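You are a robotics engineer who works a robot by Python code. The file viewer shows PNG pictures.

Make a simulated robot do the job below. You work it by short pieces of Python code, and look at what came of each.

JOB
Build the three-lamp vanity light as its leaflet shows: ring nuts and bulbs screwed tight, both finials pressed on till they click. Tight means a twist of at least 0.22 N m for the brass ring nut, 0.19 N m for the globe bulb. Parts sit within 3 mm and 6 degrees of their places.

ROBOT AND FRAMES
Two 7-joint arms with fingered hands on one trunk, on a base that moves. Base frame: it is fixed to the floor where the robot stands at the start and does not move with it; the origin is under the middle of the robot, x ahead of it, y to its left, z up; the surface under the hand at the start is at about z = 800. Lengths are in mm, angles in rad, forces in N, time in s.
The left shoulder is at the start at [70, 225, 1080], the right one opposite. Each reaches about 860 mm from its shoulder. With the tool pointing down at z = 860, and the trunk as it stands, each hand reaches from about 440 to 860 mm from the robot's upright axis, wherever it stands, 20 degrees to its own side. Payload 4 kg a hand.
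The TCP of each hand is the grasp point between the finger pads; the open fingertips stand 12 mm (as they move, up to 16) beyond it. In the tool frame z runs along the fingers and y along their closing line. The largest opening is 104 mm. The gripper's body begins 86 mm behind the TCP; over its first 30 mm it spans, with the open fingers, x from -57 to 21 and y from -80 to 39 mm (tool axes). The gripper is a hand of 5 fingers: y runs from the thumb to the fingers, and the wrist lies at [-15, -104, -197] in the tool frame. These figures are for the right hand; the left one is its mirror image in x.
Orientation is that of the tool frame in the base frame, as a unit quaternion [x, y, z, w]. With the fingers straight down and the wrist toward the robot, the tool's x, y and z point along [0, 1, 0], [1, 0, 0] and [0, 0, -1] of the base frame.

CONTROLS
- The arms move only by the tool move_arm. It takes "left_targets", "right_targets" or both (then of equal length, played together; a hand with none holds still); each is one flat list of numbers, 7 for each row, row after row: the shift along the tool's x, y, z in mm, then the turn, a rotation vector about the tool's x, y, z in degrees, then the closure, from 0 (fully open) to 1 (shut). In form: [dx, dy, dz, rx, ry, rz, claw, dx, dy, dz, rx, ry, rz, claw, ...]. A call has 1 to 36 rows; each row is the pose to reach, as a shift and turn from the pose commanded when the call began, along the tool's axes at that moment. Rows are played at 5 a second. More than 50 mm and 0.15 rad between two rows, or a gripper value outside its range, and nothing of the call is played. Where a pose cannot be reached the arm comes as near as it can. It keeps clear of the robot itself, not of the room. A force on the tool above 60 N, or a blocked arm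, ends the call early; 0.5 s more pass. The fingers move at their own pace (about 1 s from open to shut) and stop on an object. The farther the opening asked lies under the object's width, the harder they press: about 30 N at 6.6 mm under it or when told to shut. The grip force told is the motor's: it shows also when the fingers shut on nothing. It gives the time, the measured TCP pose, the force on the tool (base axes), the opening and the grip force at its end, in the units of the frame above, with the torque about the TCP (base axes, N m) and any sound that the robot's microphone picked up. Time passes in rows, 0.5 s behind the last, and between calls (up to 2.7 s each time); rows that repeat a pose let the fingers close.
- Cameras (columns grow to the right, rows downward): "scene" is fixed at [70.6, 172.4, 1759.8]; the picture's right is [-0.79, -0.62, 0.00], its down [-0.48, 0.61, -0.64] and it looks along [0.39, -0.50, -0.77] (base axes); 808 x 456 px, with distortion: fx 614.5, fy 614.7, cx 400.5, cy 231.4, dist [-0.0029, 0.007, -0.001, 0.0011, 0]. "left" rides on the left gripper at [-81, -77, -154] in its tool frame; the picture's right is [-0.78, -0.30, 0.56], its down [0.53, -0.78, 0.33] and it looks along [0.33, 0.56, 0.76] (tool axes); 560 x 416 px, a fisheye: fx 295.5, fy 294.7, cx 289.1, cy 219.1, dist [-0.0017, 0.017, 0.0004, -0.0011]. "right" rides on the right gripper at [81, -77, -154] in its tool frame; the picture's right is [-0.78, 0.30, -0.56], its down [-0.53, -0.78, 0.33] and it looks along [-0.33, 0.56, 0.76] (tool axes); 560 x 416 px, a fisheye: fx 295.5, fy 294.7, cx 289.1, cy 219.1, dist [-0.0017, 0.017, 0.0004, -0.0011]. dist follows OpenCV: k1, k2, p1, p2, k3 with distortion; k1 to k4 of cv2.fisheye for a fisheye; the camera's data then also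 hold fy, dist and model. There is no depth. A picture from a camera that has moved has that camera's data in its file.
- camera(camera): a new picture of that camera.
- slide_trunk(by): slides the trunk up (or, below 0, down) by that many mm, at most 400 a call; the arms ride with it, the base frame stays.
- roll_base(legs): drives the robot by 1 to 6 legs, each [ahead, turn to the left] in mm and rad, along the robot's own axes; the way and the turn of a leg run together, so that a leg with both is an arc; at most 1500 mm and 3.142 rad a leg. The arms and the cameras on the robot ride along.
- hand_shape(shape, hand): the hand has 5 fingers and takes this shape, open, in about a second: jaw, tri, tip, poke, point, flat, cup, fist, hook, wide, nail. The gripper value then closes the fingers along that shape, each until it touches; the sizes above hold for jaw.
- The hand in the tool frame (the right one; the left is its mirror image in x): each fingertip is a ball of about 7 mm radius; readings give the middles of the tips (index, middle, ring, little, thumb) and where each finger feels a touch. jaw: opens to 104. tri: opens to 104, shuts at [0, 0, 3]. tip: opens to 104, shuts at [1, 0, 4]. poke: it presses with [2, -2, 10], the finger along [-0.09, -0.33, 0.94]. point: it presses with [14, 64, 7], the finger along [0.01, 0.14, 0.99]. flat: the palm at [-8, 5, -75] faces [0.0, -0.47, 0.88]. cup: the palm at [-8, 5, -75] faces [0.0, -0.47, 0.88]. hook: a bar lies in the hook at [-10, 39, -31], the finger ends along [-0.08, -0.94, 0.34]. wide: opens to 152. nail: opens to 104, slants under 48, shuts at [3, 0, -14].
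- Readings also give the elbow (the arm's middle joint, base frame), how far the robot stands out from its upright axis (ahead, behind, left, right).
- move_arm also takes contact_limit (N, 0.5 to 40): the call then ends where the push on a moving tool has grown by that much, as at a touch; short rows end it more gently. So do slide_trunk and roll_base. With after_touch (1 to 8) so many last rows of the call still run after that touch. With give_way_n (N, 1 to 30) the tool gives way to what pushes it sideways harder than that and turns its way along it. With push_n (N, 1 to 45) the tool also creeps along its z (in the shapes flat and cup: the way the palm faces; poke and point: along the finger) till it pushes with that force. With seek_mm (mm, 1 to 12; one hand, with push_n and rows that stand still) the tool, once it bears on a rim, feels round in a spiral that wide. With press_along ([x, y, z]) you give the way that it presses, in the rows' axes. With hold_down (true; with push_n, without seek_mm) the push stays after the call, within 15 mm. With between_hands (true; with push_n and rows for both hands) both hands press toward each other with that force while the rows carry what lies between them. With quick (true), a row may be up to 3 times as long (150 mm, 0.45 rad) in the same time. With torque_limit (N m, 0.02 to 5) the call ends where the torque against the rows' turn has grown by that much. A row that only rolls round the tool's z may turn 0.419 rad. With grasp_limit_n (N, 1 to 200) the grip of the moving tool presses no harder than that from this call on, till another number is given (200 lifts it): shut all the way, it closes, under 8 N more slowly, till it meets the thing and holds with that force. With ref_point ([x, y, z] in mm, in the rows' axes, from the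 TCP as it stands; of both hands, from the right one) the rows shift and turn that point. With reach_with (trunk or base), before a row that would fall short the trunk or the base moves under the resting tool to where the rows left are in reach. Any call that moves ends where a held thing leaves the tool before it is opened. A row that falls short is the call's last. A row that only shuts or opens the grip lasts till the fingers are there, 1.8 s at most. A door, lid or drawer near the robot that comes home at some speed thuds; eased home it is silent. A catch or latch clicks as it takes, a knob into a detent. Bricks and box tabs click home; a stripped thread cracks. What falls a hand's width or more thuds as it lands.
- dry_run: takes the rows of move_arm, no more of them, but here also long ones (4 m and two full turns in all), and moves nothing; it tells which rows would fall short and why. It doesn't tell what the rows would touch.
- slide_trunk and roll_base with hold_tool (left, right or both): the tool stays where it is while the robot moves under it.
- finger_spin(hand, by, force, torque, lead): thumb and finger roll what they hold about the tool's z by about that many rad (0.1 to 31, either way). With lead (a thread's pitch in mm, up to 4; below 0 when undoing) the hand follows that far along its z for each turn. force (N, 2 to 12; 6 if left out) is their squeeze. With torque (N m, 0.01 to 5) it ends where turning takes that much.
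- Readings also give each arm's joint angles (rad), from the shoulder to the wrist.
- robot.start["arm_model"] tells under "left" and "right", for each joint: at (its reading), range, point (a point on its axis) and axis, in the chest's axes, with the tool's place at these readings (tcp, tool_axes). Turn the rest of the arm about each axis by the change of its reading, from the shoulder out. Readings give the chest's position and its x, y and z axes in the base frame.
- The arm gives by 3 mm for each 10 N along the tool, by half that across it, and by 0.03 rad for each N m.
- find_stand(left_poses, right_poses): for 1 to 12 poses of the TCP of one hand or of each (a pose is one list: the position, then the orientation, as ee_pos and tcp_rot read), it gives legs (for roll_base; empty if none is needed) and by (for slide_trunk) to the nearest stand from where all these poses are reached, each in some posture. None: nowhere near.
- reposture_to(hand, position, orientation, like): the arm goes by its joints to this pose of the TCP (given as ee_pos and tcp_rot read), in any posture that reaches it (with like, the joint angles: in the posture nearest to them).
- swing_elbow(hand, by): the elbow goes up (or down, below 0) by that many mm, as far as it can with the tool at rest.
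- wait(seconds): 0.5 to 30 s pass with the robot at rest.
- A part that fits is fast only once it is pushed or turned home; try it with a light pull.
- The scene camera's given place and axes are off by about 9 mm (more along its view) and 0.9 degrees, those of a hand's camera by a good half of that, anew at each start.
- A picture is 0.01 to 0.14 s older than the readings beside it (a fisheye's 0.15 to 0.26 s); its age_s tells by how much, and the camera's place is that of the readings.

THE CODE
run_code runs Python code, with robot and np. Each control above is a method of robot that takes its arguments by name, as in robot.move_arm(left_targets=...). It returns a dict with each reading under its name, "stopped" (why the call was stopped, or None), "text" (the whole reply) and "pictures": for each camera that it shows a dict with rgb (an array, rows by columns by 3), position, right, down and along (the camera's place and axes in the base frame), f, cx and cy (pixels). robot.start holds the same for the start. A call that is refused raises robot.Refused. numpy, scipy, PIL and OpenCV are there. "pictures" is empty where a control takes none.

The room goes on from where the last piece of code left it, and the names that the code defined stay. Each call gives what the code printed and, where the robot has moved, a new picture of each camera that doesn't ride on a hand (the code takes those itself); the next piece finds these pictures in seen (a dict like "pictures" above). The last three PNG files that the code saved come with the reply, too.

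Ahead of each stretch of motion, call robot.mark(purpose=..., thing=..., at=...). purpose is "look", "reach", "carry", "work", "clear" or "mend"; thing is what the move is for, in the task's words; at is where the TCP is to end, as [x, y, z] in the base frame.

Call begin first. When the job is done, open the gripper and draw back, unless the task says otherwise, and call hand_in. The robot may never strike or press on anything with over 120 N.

Request:
begin()

```text
The code runs in /workdir/runs/start0.
clock: 0.0
left_ee_pos: [572.2, -8.2, 1149.0]
left_tcp_rot: [0.707, 0.707, 0.0, 0.001]
left_force: [0.5, -0.1, -0.4]
left_wrist_torque: [-0.04, 0.02, 0.01]
left_opening: 103.4
left_grip_force: 0.0
left_shape: jaw
left_fingertips: [[-6.3, 57.8, 2.8], [11.5, 58.9, 5.0], [28.4, 60.5, 0.5], [42.5, 56.8, -18.6], [-0.3, -59.0, 1.3]]
left_joint angles: [1.724, 0.061, -0.878, 1.34, 0.874, -2.004, 0.941]
left_elbow: [394.3, 231.9, 1144.5]
right_ee_pos: [347.1, -458.6, 1112.8]
right_tcp_rot: [0.707, 0.707, 0.0, 0.0]
right_force: [0.0, 0.5, -0.2]
right_wrist_torque: [0.0, 0.0, -0.01]
right_opening: 103.6
right_grip_force: 0.0
right_shape: jaw
right_fingertips: [[6.1, 57.4, 3.1], [-11.6, 58.7, 4.3], [-28.1, 59.5, -0.3], [-42.4, 56.4, -18.6], [-0.1, -58.4, 1.8]]
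right_joint angles: [0.15, 1.433, 0.852, 2.002, 1.607, -1.939, 0.351]
right_elbow: [90.6, -554.1, 1052.5]
trunk travel left (down, up): [-575.0, 365.0]
robot x, y, heading: [0.2, 0.2, 0.001]
stands out: [649.0, 270.0, 308.0, 619.0]
chest position: [1.5, -0.5, 1080.9]
chest axes: [[1.0, 0.0, -0.0002], [0.0, 1.0, 0.0002], [0.0002, -0.0002, 1.0]]
at 0 s; pictures: scene
```

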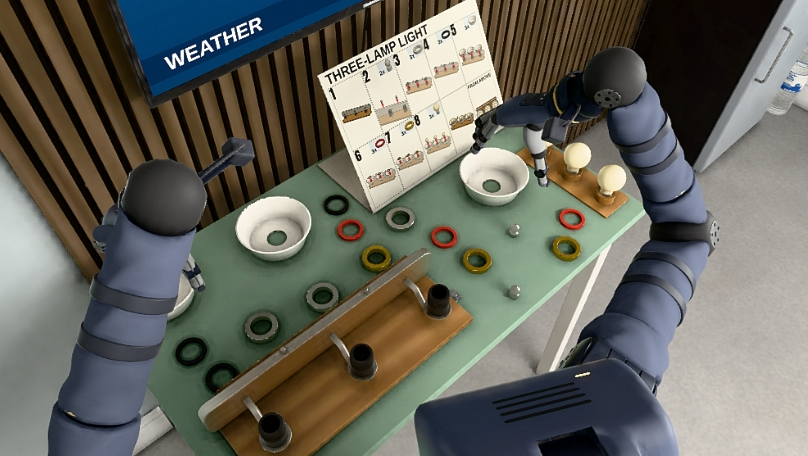

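```python
from PIL import Image
import cv2, json
print(robot.start.keys())
print({k:v for k,v in robot.start.items() if k not in ('pictures','text')})
P={}
for c in ['scene','left','right']:
    r=robot.camera(camera=c)
    p=r['pictures'][c]
    P[c]=p
    print(c,{k:v for k,v in p.items() if k!='rgb'})
    Image.fromarray(p['rgb']).save(f'{c}0.png')
im=Image.fromarray(P['scene']['rgb']).crop((300,0,520,220)).resize((1100,1100),Image.LANCZOS); im.save('leaf.png')
```

```text
dict_keys(['stopped', 'text', 'clock', 'left_ee_pos', 'left_tcp_rot', 'left_force', 'left_wrist_torque', 'left_opening', 'left_grip_force', 'left_shape', 'left_fingertips', 'left_joint angles', 'left_elbow', 'right_ee_pos', 'right_tcp_rot', 'right_force', 'right_wrist_torque', 'right_opening', 'right_grip_force', 'right_shape', 'right_fingertips', 'right_joint angles', 'right_elbow', 'trunk travel left (down, up)', 'robot x, y, heading', 'stands out', 'chest position', 'chest axes', 'pictures', 'arm_model'])
{'stopped': None, 'clock': 0.0, 'left_ee_pos': [572.2, -8.2, 1149.0], 'left_tcp_rot': [0.707, 0.707, 0.0, 0.001], 'left_force': [0.5, -0.1, -0.4], 'left_wrist_torque': [-0.04, 0.02, 0.01], 'left_opening': 103.4, 'left_grip_force': 0.0, 'left_shape': 'jaw', 'left_fingertips': [[-6.3, 57.8, 2.8], [11.5, 58.9, 5.0], [28.4, 60.5, 0.5], [42.5, 56.8, -18.6], [-0.3, -59.0, 1.3]], 'left_joint angles': [1.724, 0.061, -0.878, 1.34, 0.874, -2.004, 0.941], 'left_elbow': [394.3, 231.9, 1144.5], 'right_ee_pos': [347.1, -458.6, 1112.8], 'right_tcp_rot': [0.707, 0.707, 0.0, 0.0], 'right_force': [0.0, 0.5, -0.2], 'right_wrist_torque': [0.0, 0.0, -0.01], 'right_opening': 103.6, 'right_grip_force': 0.0, 'right_shape': 'jaw', 'right_fingertips': [[6.1, 57.4, 3.1], [-11.6, 58.7, 4.3], [-28.1, 59.5, -0.3], [-42.4, 56.4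, -18.6], [-0.1, -58.4, 1.8]], 'right_joint angles': [0.15, 1.433, 0.852, 2.002, 1.607, -1.939, 0.351], 'right_elbow': [90.6, -554.1, 1052.5], 'trunk travel left (down, up)': [-575.0, 365.0], 'robot x, y, heading': [0.2, 0.2, 0.001], 'stands out': [649.0, 270.0, 308.0, 619.0], 'chest position': [1.5, -0.5, 1080.9], 'chest axes': [[1.0, 0.0, -0.0002], [0.0, 1.0, 0.0002], [0.0002, -0.0002, 1.0]], 'arm_model': {'left': {'at': [1.72421, 0.06144, -0.87773, 1.34041, 0.87389, -2.00294, 0.94056], 'range': [[-1.15192, 2.96706], [-0.40143, 2.56563], [-2.56563, 2.56563], [0.03491, 2.51327], [-2.86234, 2.86234], [-2.00713, 2.00713], [-3.00197, 3.00197]], 'point': [[69.8, 155.2, 0.0], [69.8, 225.2, 0.0], [167.5, 231.3, 15.1], [394.3, 230.1, 63.2], [431.2, 162.1, 128.4], [468.2, 7.4, 266.8], [501.3, 7.5, 222.9]], 'axis': [[0.0, -1.0, 0.0002], [-0.1529, 0.0002, 0.9882], [-0.9864, -0.0613, -0.1526], [0.1564, -0.6378, -0.7541], [-0.1755, 0.7334, -0.6567], [-0.645, -0.5896, -0.4861], [-0.6019, -0.0001, 0.7986]], 'slides': [False, False, False, False, False, False, False], 'tcp': [572.6, -7.5, 69.6], 'tool_axes': [[-0.0003, 1.0, -0.0002], [1.0, 0.0003, 0.0001], [0.0001, -0.0002, -1.0]]}, 'right': {'at': [0.14957, 1.43326, 0.85102, 2.00137, 1.60675, -1.93941, 0.35029], 'range': [[-1.15192, 2.96706], [-0.40143, 2.56563], [-2.56563, 2.56563], [0.03491, 2.51327], [-2.86234, 2.86234], [-2.00713, 2.00713], [-3.00197, 3.00197]], 'point': [[69.8, -154.8, 0.1], [69.8, -224.8, 0.1], [71.9, -322.8, -13.3], [87.4, -553.7, -27.9], [140.2, -540.9, 57.5], [242.0, -473.4, 229.4], [275.1, -473.4, 185.4]], 'axis': [[0.0, -1.0, 0.0002], [-0.9888, 0.0, -0.1492], [0.0205, -0.9906, -0.1354], [-0.841, -0.0903, 0.5335], [0.4828, 0.3199, 0.8152], [0.2743, -0.9393, 0.2061], [0.6019, 0.0005, -0.7986]], 'slides': [False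, False, False, False, False, False, False], 'tcp': [346.4, -458.3, 32.1], 'tool_axes': [[-0.0003, 1.0, 0.0004], [1.0, 0.0003, 0.0001], [0.0001, 0.0004, -1.0]]}}}
scene {'position': array([  70.6,  172.4, 1759.8]), 'right': array([-0.7862, -0.6179,  0.    ]), 'down': array([-0.4768,  0.6067, -0.6361]), 'along': array([ 0.3931, -0.5001, -0.7716]), 'f': 614.5, 'cx': 400.5, 'cy': 231.4, 'fy': 614.7, 'dist': array([-0.0029,  0.007 , -0.001 ,  0.0011,  0.    ]), 'model': 'radial', 'age_s': 0.039}
left {'position': array([ 495. ,  -89.1, 1304. ]), 'right': array([-0.297 , -0.7752, -0.5575]), 'down': array([-0.7766,  0.5358, -0.3313]), 'along': array([ 0.5556,  0.3345, -0.7612]), 'f': 295.5, 'cx': 289.1, 'cy': 219.1, 'fy': 294.7, 'dist': array([-0.0017,  0.017 ,  0.0004, -0.0011]), 'model': 'fisheye', 'age_s': 0.183}
right {'position': array([ 268.3, -376.9, 1267. ]), 'right': array([ 0.298 , -0.7759,  0.5561]), 'down': array([-0.776 , -0.5361, -0.3321]), 'along': array([ 0.5558, -0.3326, -0.7619]), 'f': 295.5, 'cx': 289.1, 'cy': 219.1, 'fy': 294.7, 'dist': array([-0.0017,  0.017 ,  0.0004, -0.0011]), 'model': 'fisheye', 'age_s': 0.217}
at 0 s; pictures: left0.png, right0.png, leaf.png
```

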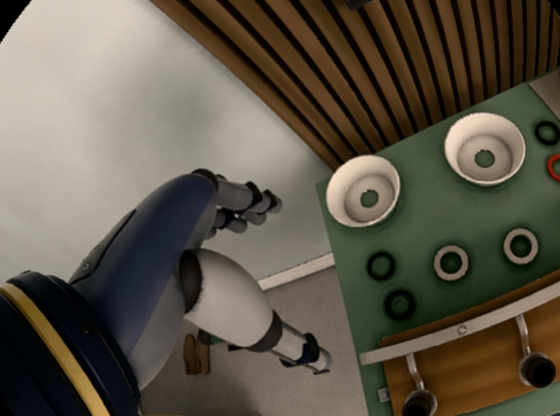

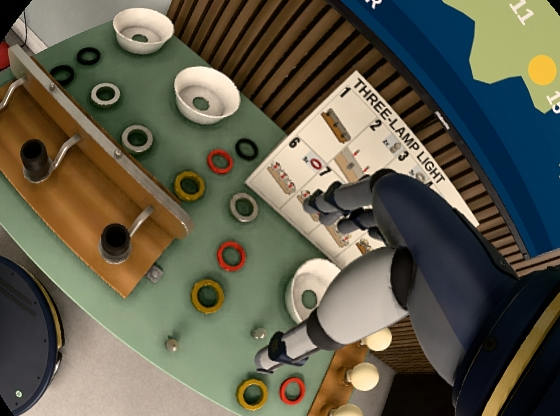

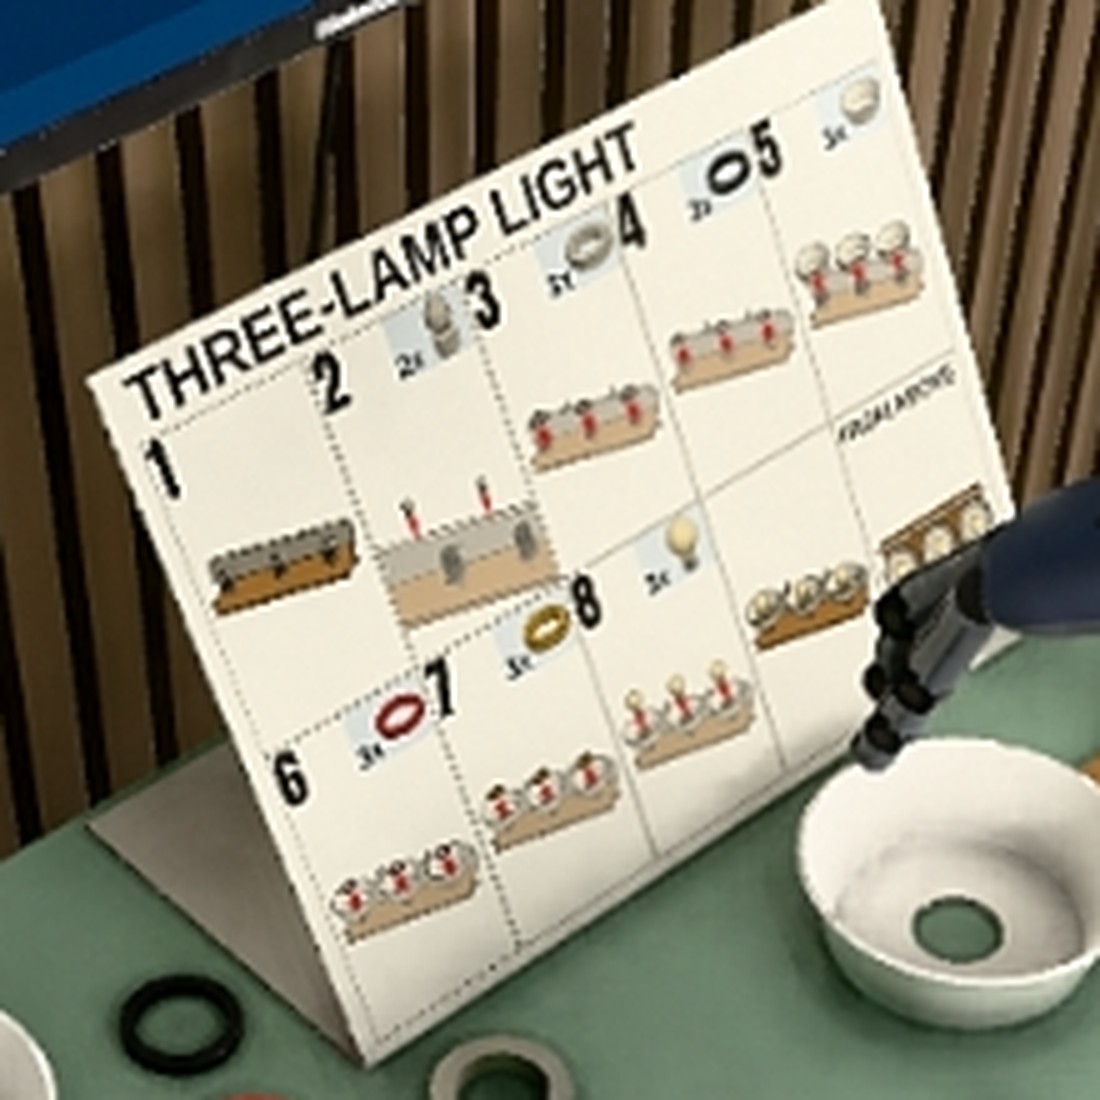

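```python
def snap(c,n=4):
    ims=[]
    for i in range(n):
        p=robot.camera(camera=c)['pictures'][c]
        ims.append(p['rgb'].astype(np.float32))
    p=dict(p); p['rgb']=np.clip(np.mean(ims,0)+.5,0,255).astype(np.uint8)
    return p
def crop(p,box,s,name,grid=None):
    rgb=p['rgb'] if isinstance(p,dict) else p
    im=Image.fromarray(rgb).crop(box)
    im=im.resize((int(im.width*s),int(im.height*s)),Image.BICUBIC)
    if grid:
        from PIL import ImageDraw
        d=ImageDraw.Draw(im)
        for x in range((box[0]//grid+1)*grid,box[2],grid):
            X=(x+.5-box[0])*s
            d.line([(X,0),(X,8)],fill=(255,255,0)); d.text((X+2,8),str(x),fill=(255,255,0))
        for y in range((box[1]//grid+1)*grid,box[3],grid):
            Y=(y+.5-box[1])*s
            d.line([(0,Y),(8,Y)],fill=(255,255,0)); d.text((10,Y-5),str(y),fill=(255,255,0))
    im.save(name)
    return im
S0=snap('scene',8); L0=snap('left',8); R0=snap('right',8)
crop(S0,(150,230,490,456),4,'a.png',20)
crop(S0,(310,120,660,320),4,'b.png',20)
crop(R0,(0,0,420,416),3,'c.png',20)
```

```text
at 0 s; pictures: a.png, b.png, c.png
```

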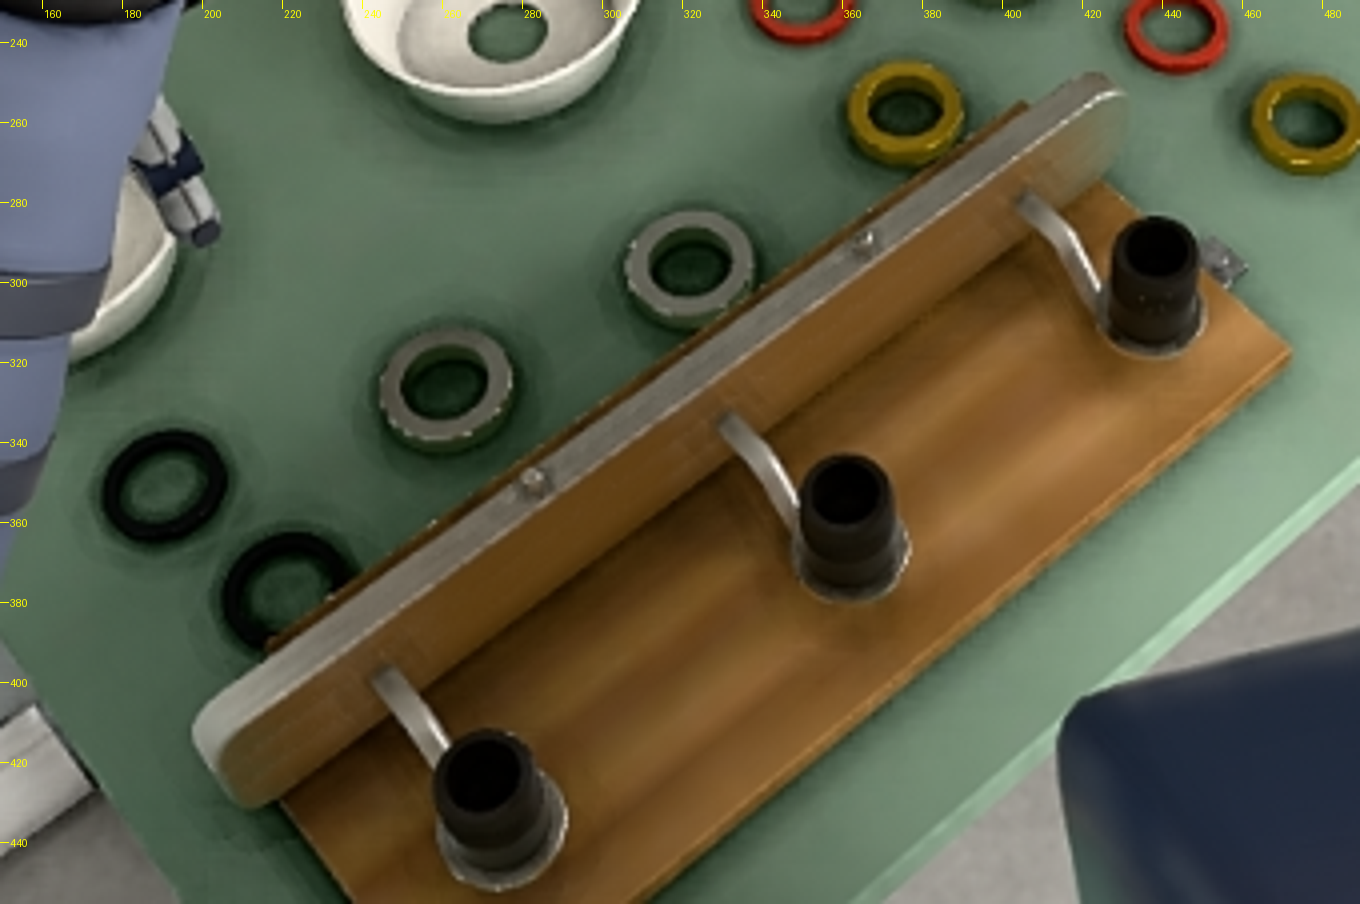

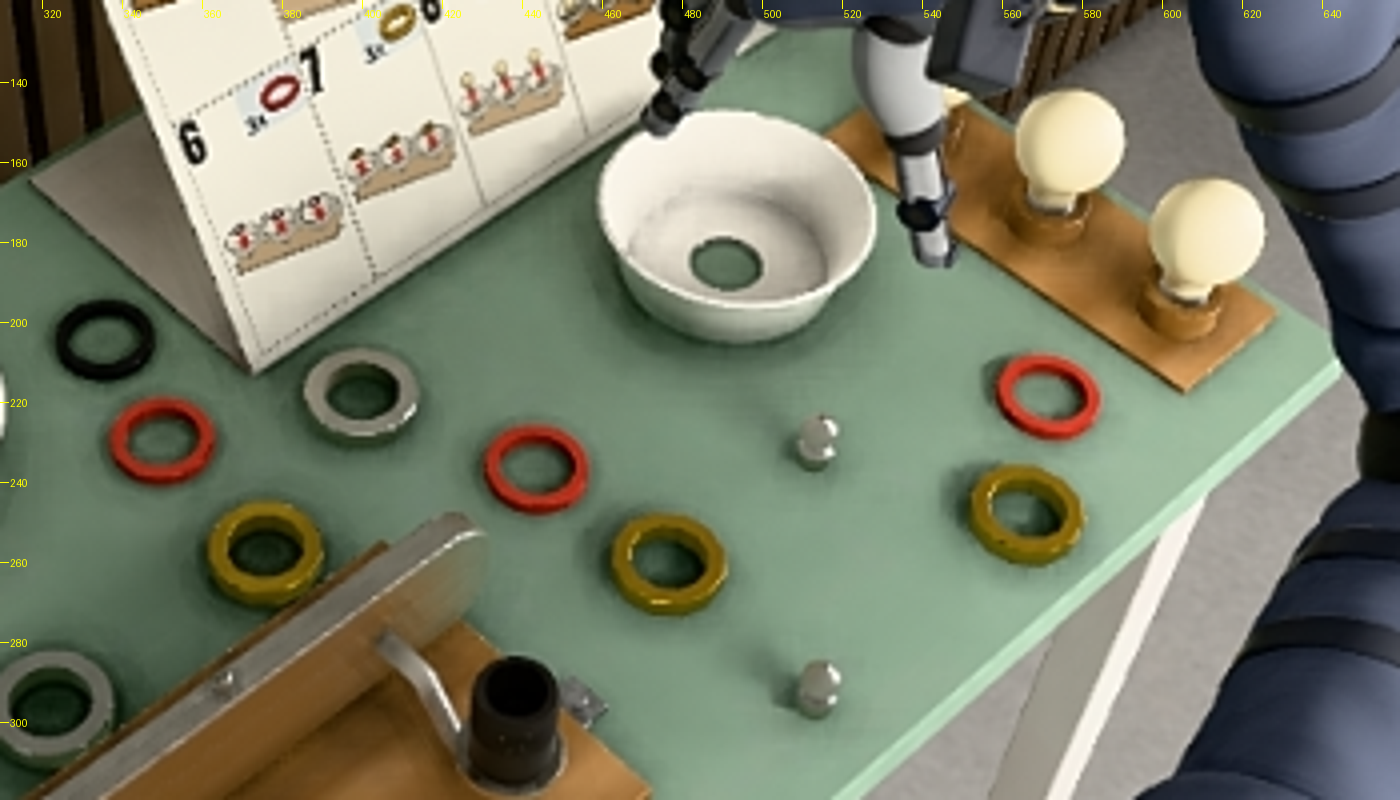

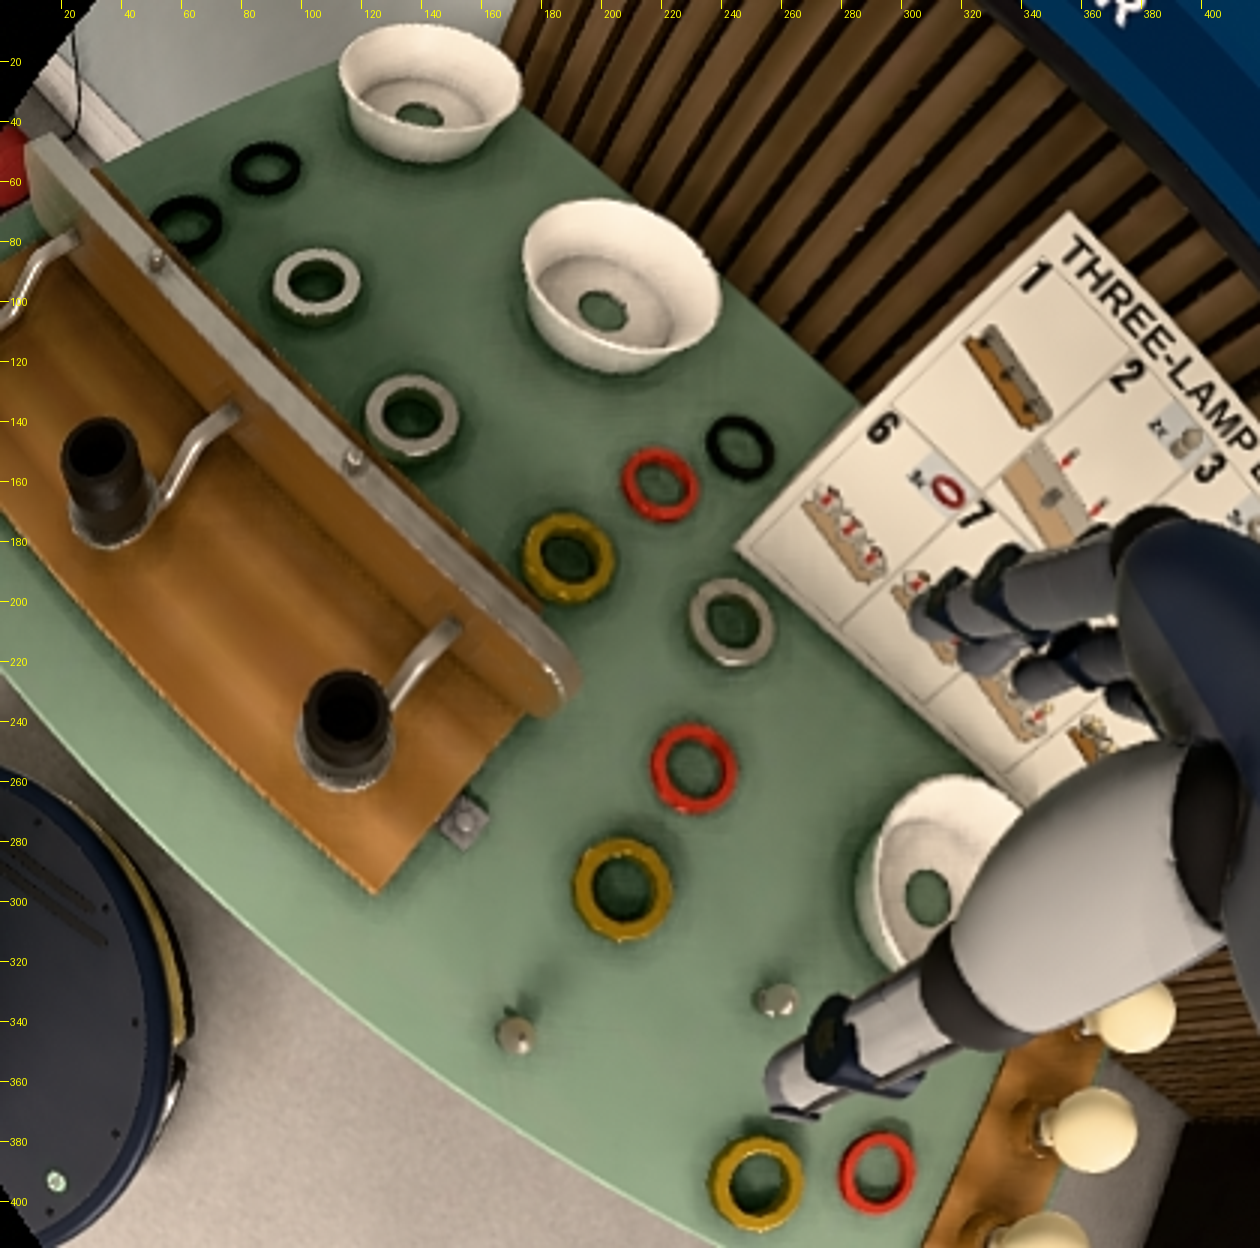

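```python
src=np.float32([[317.3,75.5],[474,-1.5],[507,118],[373,213]])
# top-left, top-right, bottom-right, bottom-left
H=cv2.getPerspectiveTransform(src,np.float32([[0,0],[1500,0],[1500,1060],[0,1060]]))
w=cv2.warpPerspective(S0['rgb'],H,(1520,1080),flags=cv2.INTER_CUBIC)
Image.fromarray(w).save('a.png')
crop(L0,(300,80,560,416),4,'b.png',20)
crop(R0,(240,60,480,280),5,'c.png',20)
```

```text
at 0 s; pictures: a.png, b.png, c.png
```

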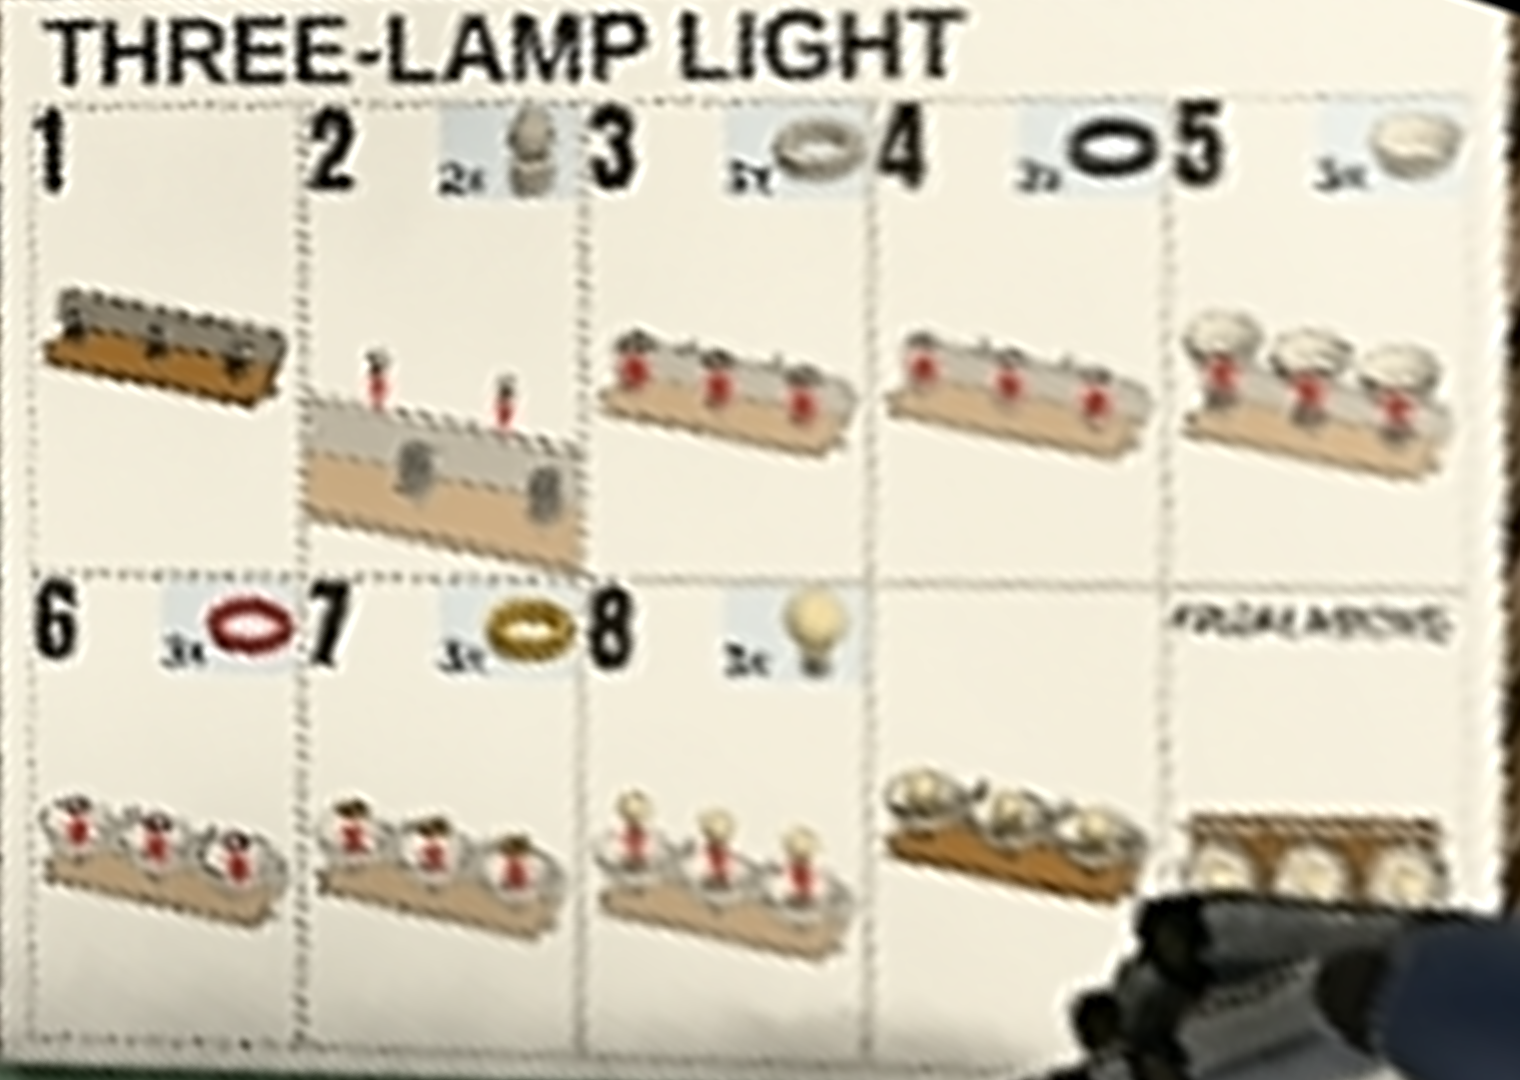

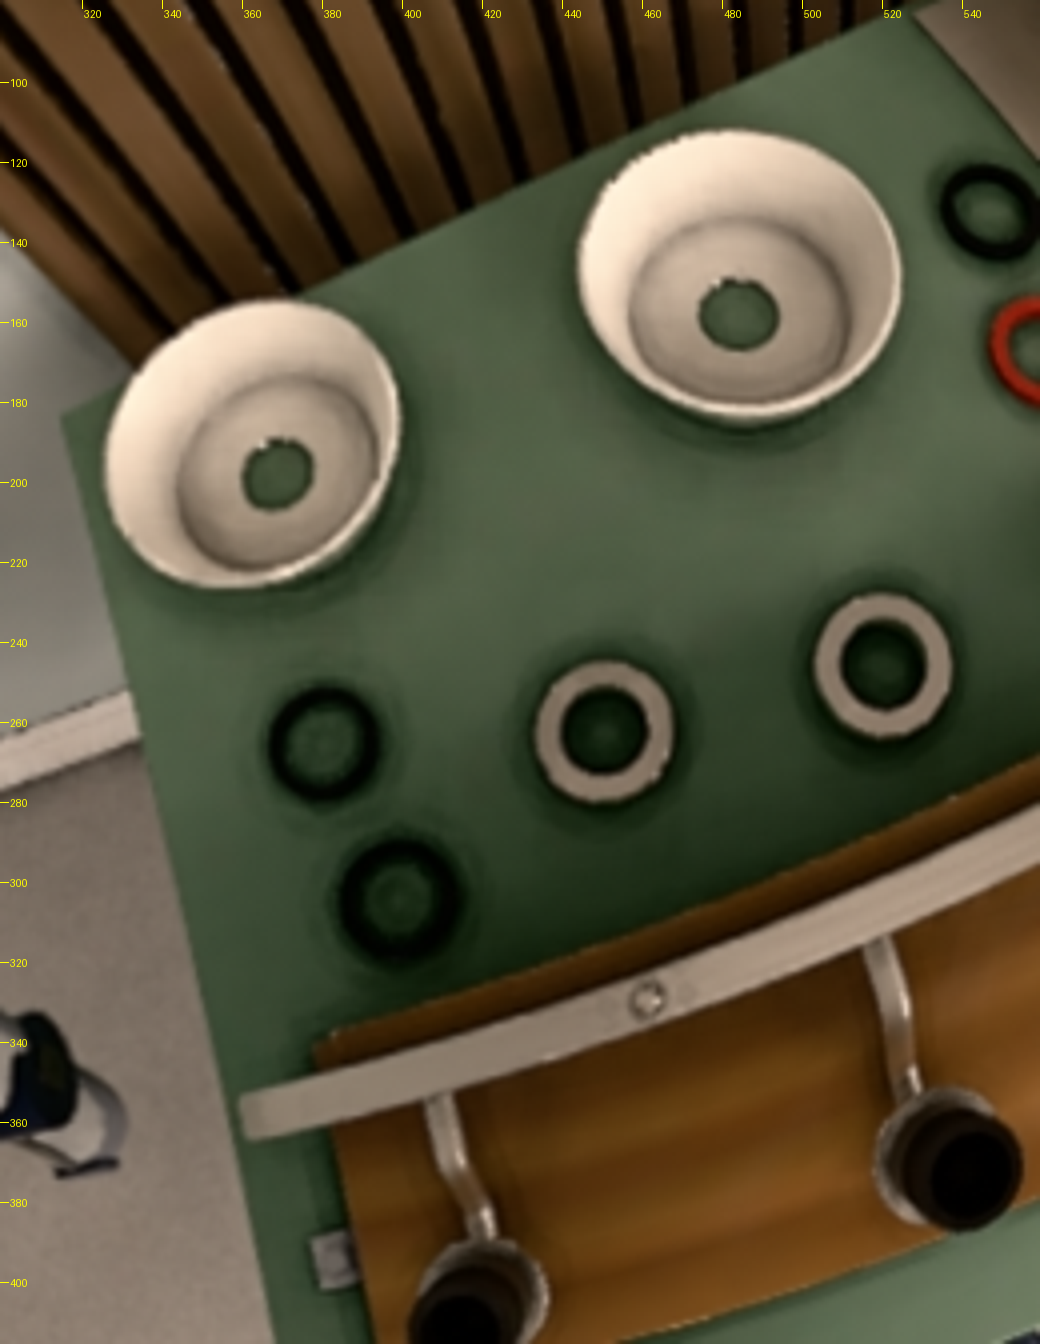

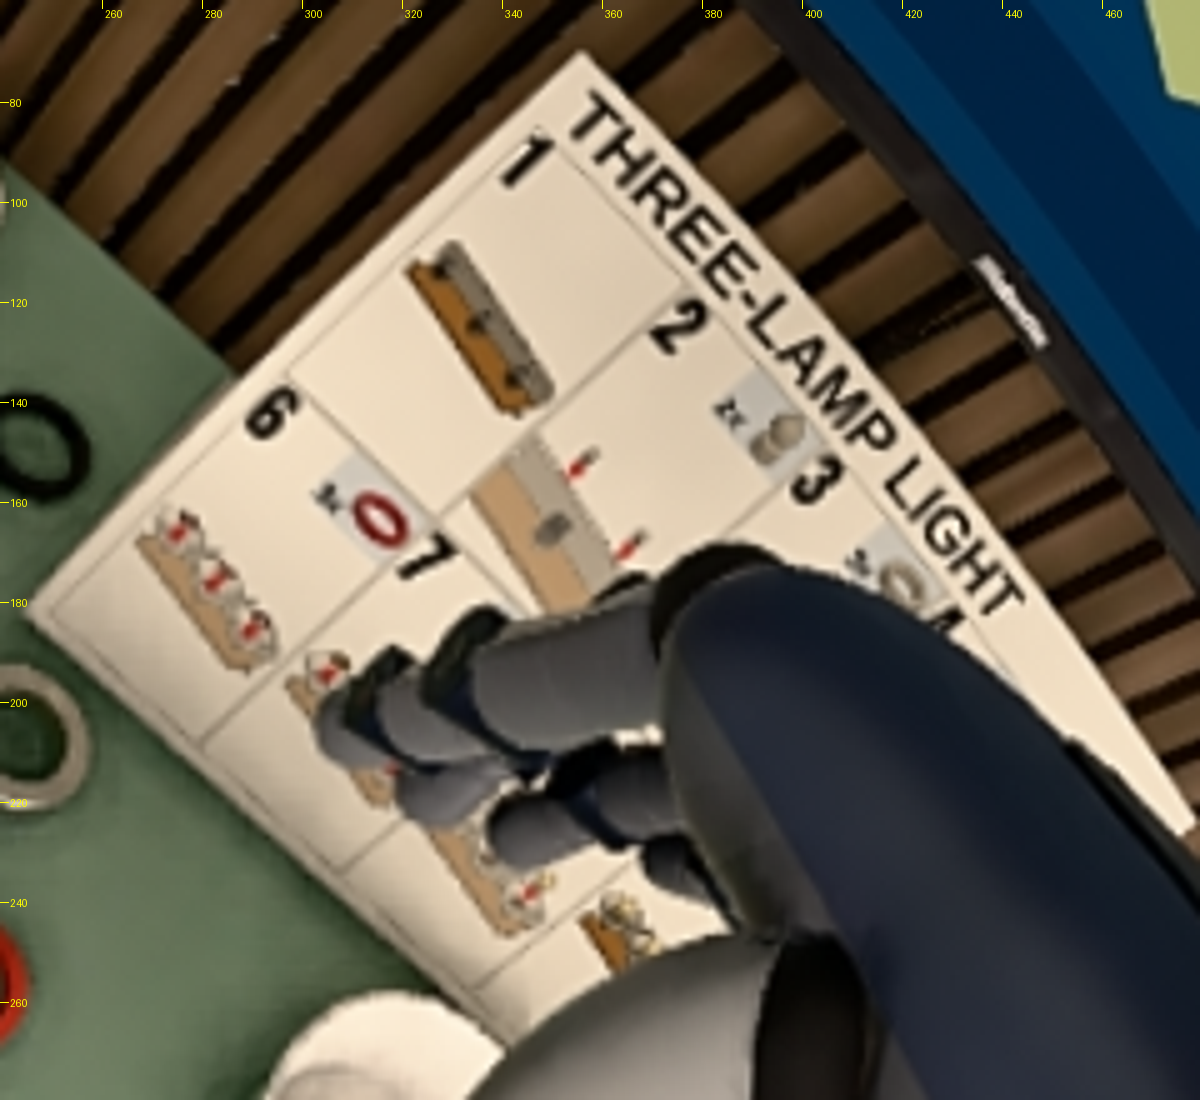

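```python
from scipy.spatial.transform import Rotation as Rot
from scipy.optimize import least_squares
np.set_printoptions(precision=2,suppress=True,linewidth=150)
def camR(p):
    M=np.array([p['right'],p['down'],p['along']],float).T
    u,s,vt=np.linalg.svd(M); return u@vt
def proj(p,X):
    X=np.atleast_2d(np.array(X,float))
    c=(X-np.array(p['position']))@camR(p)
    d=p['dist']
    if p['model']=='fisheye':
        r=np.hypot(c[:,0],c[:,1]); th=np.arctan2(r,c[:,2])
        td=th*(1+d[0]*th**2+d[1]*th**4+d[2]*th**6+d[3]*th**8)
        x=c[:,0]/np.maximum(r,1e-9)*td; y=c[:,1]/np.maximum(r,1e-9)*td
    else:
        a=c[:,0]/c[:,2]; b=c[:,1]/c[:,2]; r2=a*a+b*b
        k=1+d[0]*r2+d[1]*r2**2+d[4]*r2**3
        x=a*k+2*d[2]*a*b+d[3]*(r2+2*a*a); y=b*k+d[2]*(r2+2*b*b)+2*d[3]*a*b
    return np.stack([p['f']*x+p['cx'],p['fy']*y+p['cy']],1)
def ray(p,uv):
    uv=np.atleast_2d(np.array(uv,float))
    x=(uv[:,0]-p['cx'])/p['f']; y=(uv[:,1]-p['cy'])/p['fy']; d=p['dist']
    if p['model']=='fisheye':
        td=np.hypot(x,y); th=td.copy()
        for i in range(20): th=td/(1+d[0]*th**2+d[1]*th**4+d[2]*th**6+d[3]*th**8)
        s=np.sin(th)/np.maximum(td,1e-9)
        c=np.stack([x*s,y*s,np.cos(th)],1)
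    else:
        a,b=x.copy(),y.copy()
        for i in range(20):
            r2=a*a+b*b;k=1+d[0]*r2+d[1]*r2**2+d[4]*r2**3
            a,b=(x-2*d[2]*a*b-d[3]*(r2+2*a*a))/k,(y-d[2]*(r2+2*b*b)-2*d[3]*a*b)/k
        c=np.stack([a,b,np.ones_like(a)],1); c/=np.linalg.norm(c,axis=1)[:,None]
    return c@camR(p).T
def onz(p,uv,z):
    r=ray(p,uv); o=np.array(p['position'])
    return o+r*((z-o[2])/r[:,2])[:,None]
def tri(obs):
    A=np.zeros((3,3));b=np.zeros(3)
    for p,uv in obs:
        r=ray(p,uv)[0];M=np.eye(3)-np.outer(r,r);A+=M;b+=M@np.array(p['position'])
    X=np.linalg.solve(A,b)
    return X,[ (proj(p,X)[0]-uv).round(1) for p,uv in obs]
sa=lambda X,Y:(150+X/4-.5,230+Y/4-.5)
sb=lambda X,Y:(310+X/4-.5,120+Y/4-.5)
rc=lambda X,Y:(X/3-.5,Y/3-.5)
lb=lambda X,Y:(300+X/4-.5,80+Y/4-.5)
F={
'blk1':dict(s=sa(165,485),r=rc(265,167),l=lb(324,743)),
'blk2':dict(s=sa(290,592),r=rc(186,224),l=lb(400,901)),
'blk3':dict(s=sb(105,338),r=rc(740,447),l=lb(990,212)),
'st1':dict(s=sa(446,383),r=rc(317,282),l=lb(605,730)),
'st2':dict(s=sa(690,263),r=rc(411,414),l=lb(883,665)),
'st3':dict(s=sb(361,391),r=rc(731,620)),
'red1':dict(s=sb(162,438),r=rc(660,483)),
'red2':dict(s=sb(536,466),r=rc(694,768)),
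'red3':dict(s=sb(1048,394),r=rc(877,1172)),
'br1':dict(s=sb(266,549),r=rc(568,555)),
'br2':dict(s=sb(669,559),r=rc(622,888)),
'br3':dict(s=sb(1027,510),r=rc(756,1183)),
'sh1':dict(r=rc(420,117),l=lb(278,473)),
'sh2':dict(s=sa(508,33),r=rc(603,311),l=lb(739,314)),
'sh3':dict(s=sb(726,263),r=rc(927,897)),
'soc1':dict(s=sa(484,773),l=lb(462,1330)),
'soc2':dict(s=sa(846,492),r=rc(98,449),l=lb(965,1170)),
'soc3':dict(s=sa(1156,248),r=rc(347,707)),
'stud1':dict(s=sa(535,478),r=rc(156,258),l=lb(648,999)),
'stud2':dict(s=sa(866,238),r=rc(353,459)),
'fin1':dict(s=sb(821,678),r=rc(516,1036)),
'fin2':dict(s=sb(820,431),r=rc(780,999)),
'bulb2':dict(s=sb(1070,143),r=rc(1093,1130)),
'bulb3':dict(s=sb(1207,232)),
'boardc':dict(s=sa(1291,351),r=rc(374,892)),
'boardb':dict(s=sa(1024,101),r=rc(545,605)),
'boarda':dict(s=sa(266,648),r=rc(95,168),l=lb(312,1043)),
'leafbl':dict(s=sb(253,374),r=rc(735,546)),
'leaftl':dict(s=(317.3,75.3),r=rc(1069,210)),
}
C={'s':S0,'r':R0,'l':L0}
for k,v in F.items():
    if len(v)>1:
        X,e=tri([(C[c],uv) for c,uv in v.items()]); print(k,X,e)
```

```text
blk1 [671.66  -7.75 796.13] [array([2.7, 5.1]), array([-0.6, -2.8]), array([ 1.5, -4.9])]
blk2 [590.68  -8.14 797.52] [array([2.7, 4.5]), array([-1.5, -2.9]), array([ 2. , -5.4])]
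blk3 [ 706.7  -425.75  790.58] [array([3. , 3.9]), array([-1.5, -1.1]), array([-0.8, -5.9])]
st1 [ 609.7 -118.8  801.1] [array([3.1, 4.7]), array([-1.1, -2.7]), array([ 1.1, -5.8])]
st2 [ 567.24 -234.22  801.2 ] [array([3.4, 4.3]), array([-1.6, -2.7]), array([ 0.7, -6.3])]
st3 [ 587.84 -486.66  784.15] [array([1. , 1.8]), array([ 1.6, -1.5])]
red1 [ 648.4 -397.8  784.1] [array([1., 2.]), array([ 1.7, -1.5])]
red2 [ 488.09 -508.49  776.3 ] [array([2. , 1.9]), array([ 1.6, -2.6])]
red3 [ 297.05 -691.74  813.13] [array([ 3.9, -1.4]), array([-2.5, -3.7])]
br1 [ 557.24 -373.15  789.9 ] [array([1.5, 2. ]), array([ 1.7, -2. ])]
br2 [ 396.22 -494.56  788.43] [array([3. , 1.6]), array([ 1.1, -3.7])]
br3 [ 268.98 -620.19  809.65] [array([ 4.2, -0.9]), array([-2. , -4.4])]
sh1 [810.82 -45.06 780.43] [array([-1.7,  0.5]), array([ 0.2, -2.1])]
sh2 [ 740.9  -283.58  789.47] [array([2.6, 4. ]), array([-1. , -1.1]), array([-0.5, -5.3])]
sh3 [ 506.93 -723.03  739.33] [array([1.4, 1.5]), array([ 1.1, -1.7])]
soc1 [425.57  15.67 920.23] [array([ 0.9, -0.2]), array([-1. , -0.2])]
soc2 [ 398.61 -152.58  896.53] [array([2.9, 4.3]), array([-1.9, -4.5]), array([ 3. , -6.5])]
soc3 [ 374.94 -326.5   890.96] [array([2.8, 1.9]), array([ 1.8, -4.1])]
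stud1 [501.9  -84.3  887.99] [array([3.2, 4.6]), array([-1.3, -3.8]), array([ 2. , -6.3])]
stud2 [ 478.75 -256.91  883.13] [array([2. , 2.3]), array([ 2.2, -2.9])]
fin1 [ 294.2  -467.84  811.28] [array([4.3, 0.8]), array([-0. , -5.2])]
fin2 [ 377.23 -603.83  799.65] [array([3.4, 1. ]), array([ 0.3, -3.9])]
bulb2 [ 332.22 -699.71  964.31] [array([ 1.3, -2.8]), array([-3.8, -0.5])]
boardc [ 325.57 -374.06  798.12] [array([3.9, 1.5]), array([ 1. , -4.8])]
boardb [ 487.93 -377.79  849.29] [array([1.4, 1.6]), array([ 1.5, -2. ])]
boarda [544.3   28.7  862.84] [array([1.5, 6.2]), array([-1.8, -4.9]), array([ 5.6, -6.6])]
leafbl [ 646.01 -466.7   775.29] [array([0.7, 1.5]), array([ 1.3, -1.1])]
leaftl [ 785.87 -485.16 1057.02] [array([ 0. , -0.2]), array([-0.2,  0. ])]
at 0 s; pictures: none, as the robot has not moved
```

```python
def corr(p,x):
    # x: 3 rot (rad, camera axes), 3 shift (mm, camera axes)
    R=camR(p); R2=R@Rot.from_rotvec(x[:3]).as_matrix()
    q=dict(p); q['position']=np.array(p['position'])+R@x[3:6]
    q['right'],q['down'],q['along']=R2.T
    return q
keys=[k for k in F if len(F[k])>1 and k not in('boarda','boardb','soc1')]
X0=np.array([tri([(C[c],uv) for c,uv in F[k].items()])[0] for k in keys])
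hh={'blk':5,'st':12,'red':5,'br':12,'sh':2}
def res(v):
    cs={c:corr(C[c],v[6*i:6*i+6]) for i,c in enumerate('srl')}
    X=v[19:].reshape(-1,3); r=[]
    for k,x in zip(keys,X):
        for c,uv in F[k].items(): r+=list((proj(cs[c],x)[0]-uv)/0.5)
        if k[:-1] in hh: r.append((x[2]-v[18]-hh[k[:-1]])/2)
    r+=list(v[0:3]/0.009)+list(v[3:6]/np.array([5,5,8]))
    for i in (1,2): r+=list(v[6*i:6*i+3]/0.005)+list(v[6*i+3:6*i+6]/3)
    r.append((v[18]-800)/10)
    return np.array(r)
o=least_squares(res,np.r_[np.zeros(18),800,X0.ravel()],x_scale=np.r_[np.tile([.01]*3+[5]*3,3),5,np.ones(X0.size)*5])
v=o.x
for i in range(3): print(np.degrees(v[6*i:6*i+3]),v[6*i+3:6*i+6])
print(v[18],o.cost)
CC={c:corr(C[c],v[6*i:6*i+6]) for i,c in enumerate('srl')}
for k,vv in F.items():
    if len(vv)>1:
        X,e=tri([(CC[c],uv) for c,uv in vv.items()]); print(k,X,e)
```

```text
[-0.32  0.49 -0.44] [-0.23  0.28 -6.55]
[ 0.15 -0.33  0.3 ] [-4.01 -0.89 -0.58]
[ 0.02  0.22 -0.41] [ 2.28 -3.68 -1.82]
794.5660622972065 12.309041467352502
blk1 [665.23  -8.96 799.13] [array([-0. ,  0.1]), array([ 0.1, -0.1]), array([0.1, 0.1])]
blk2 [585.34  -9.22 799.25] [array([-0.3, -0.3]), array([-0.6,  0.3]), array([ 0.1, -0.4])]
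blk3 [ 697.1  -421.55  799.44] [array([-0.1,  0.4]), array([ 0.2, -0.1]), array([ 0.1, -0.2])]
st1 [ 603.6  -119.54  804.79] [array([0.2, 0.1]), array([ 0. , -0.1]), array([-0.1, -0.1])]
st2 [ 561.33 -234.15  805.79] [array([0.2, 0.1]), array([ 0. , -0.1]), array([-0.1, -0.1])]
st3 [ 565.8  -472.19  807.64] [array([0. , 0.1]), array([ 0.1, -0.1])]
red1 [ 628.04 -388.5   801.58] [array([0.1, 0.2]), array([ 0.1, -0.1])]
red2 [ 470.09 -493.35  800.33] [array([0.1, 0.1]), array([ 0.1, -0.1])]
red3 [ 291.75 -698.83  799.22] [array([-0.1,  0. ]), array([0., 0.])]
br1 [ 540.7  -365.29  805.85] [array([-0.1, -0.1]), array([-0.1,  0.1])]
br2 [ 384.03 -483.32  805.25] [array([-0., -0.]), array([-0. ,  0.1])]
br3 [ 262.25 -619.74  804.8 ] [array([ 0., -0.]), array([-0., -0.])]
sh1 [798.02 -50.37 797.85] [array([ 0.2, -0.1]), array([-0. ,  0.3])]
sh2 [ 730.62 -281.56  798.11] [array([ 0. , -0.1]), array([ 0.1, -0. ]), array([-0.1,  0.2])]
sh3 [ 471.82 -670.88  801.65] [array([-0., -0.]), array([-0.,  0.])]
soc1 [422.16  13.48 898.87] [array([ 0.4, -0.1]), array([-0.4, -0.1])]
soc2 [ 394.51 -153.87  897.62] [array([-0.4,  0.1]), array([0. , 0.1]), array([0.3, 0.1])]
soc3 [ 365.85 -321.93  899.36] [array([-0.1, -0.1]), array([-0.1,  0.1])]
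stud1 [497.43 -85.43 889.1 ] [array([0.2, 0.1]), array([-0. , -0.1]), array([-0.1, -0.1])]
stud2 [ 467.67 -253.33  891.63] [array([0. , 0.1]), array([ 0.1, -0.1])]
fin1 [ 286.35 -461.75  817.62] [array([0.2, 0. ]), array([ 0. , -0.2])]
fin2 [ 364.77 -587.46  819.19] [array([-0.1, -0. ]), array([-0. ,  0.1])]
bulb2 [ 356.65 -822.56  847.14] [array([ 0.2, -0.2]), array([-0.3, -0.1])]
boardc [ 317.07 -368.59  806.19] [array([0.1, 0. ]), array([ 0. , -0.1])]
boardb [ 473.83 -370.41  863.47] [array([-0.3, -0.4]), array([-0.4,  0.5])]
boarda [539.87  27.88 862.81] [array([-1.6,  1.5]), array([-1. , -1.2]), array([ 3.3, -1.6])]
leafbl [ 622.77 -453.55  797.19] [array([-0.1, -0.1]), array([-0.1,  0.1])]
leaftl [ 767.33 -476.27 1062.26] [array([ 0. , -0.2]), array([-0.2,  0. ])]
at 0 s; pictures: none, as the robot has not moved
```

```python
def tile(items,name,size=400,cols=3):
    ims=[]
    for p,X,half in items:
        uv=proj(p,X)[0]; u,w=int(round(uv[0])),int(round(uv[1]))
        im=crop(p,(u-half,w-half,u+half,w+half),size/(2*half),'tmp.jpg',10)
        ims.append(im)
    rows=(len(ims)+cols-1)//cols
    T=Image.new('RGB',(cols*size,rows*size))
    for i,im in enumerate(ims): T.paste(im,((i%cols)*size,(i//cols)*size))
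    T.save(name)
s,r_,l=CC['s'],CC['r'],CC['l']
tile([(s,[286,-462,812],16),(s,[365,-587,812],16),(r_,[286,-462,812],16),(r_,[365,-587,812],16),(s,[497,-85,889],16),(s,[468,-253,889],16),(r_,[497,-85,889],16),(r_,[468,-253,889],16),(l,[497,-85,889],16)],'a.png',440)
tile([(s,[422,13,880],32),(s,[394,-154,880],32),(s,[366,-322,880],32),(r_,[394,-154,880],32),(r_,[366,-322,880],32),(l,[394,-154,880],32),(s,[356,-822,830],32),(s,[290,-830,830],32),(r_,[356,-822,830],32)],'b.png',440)
```

```text
at 0 s; pictures: a.png, b.png
```

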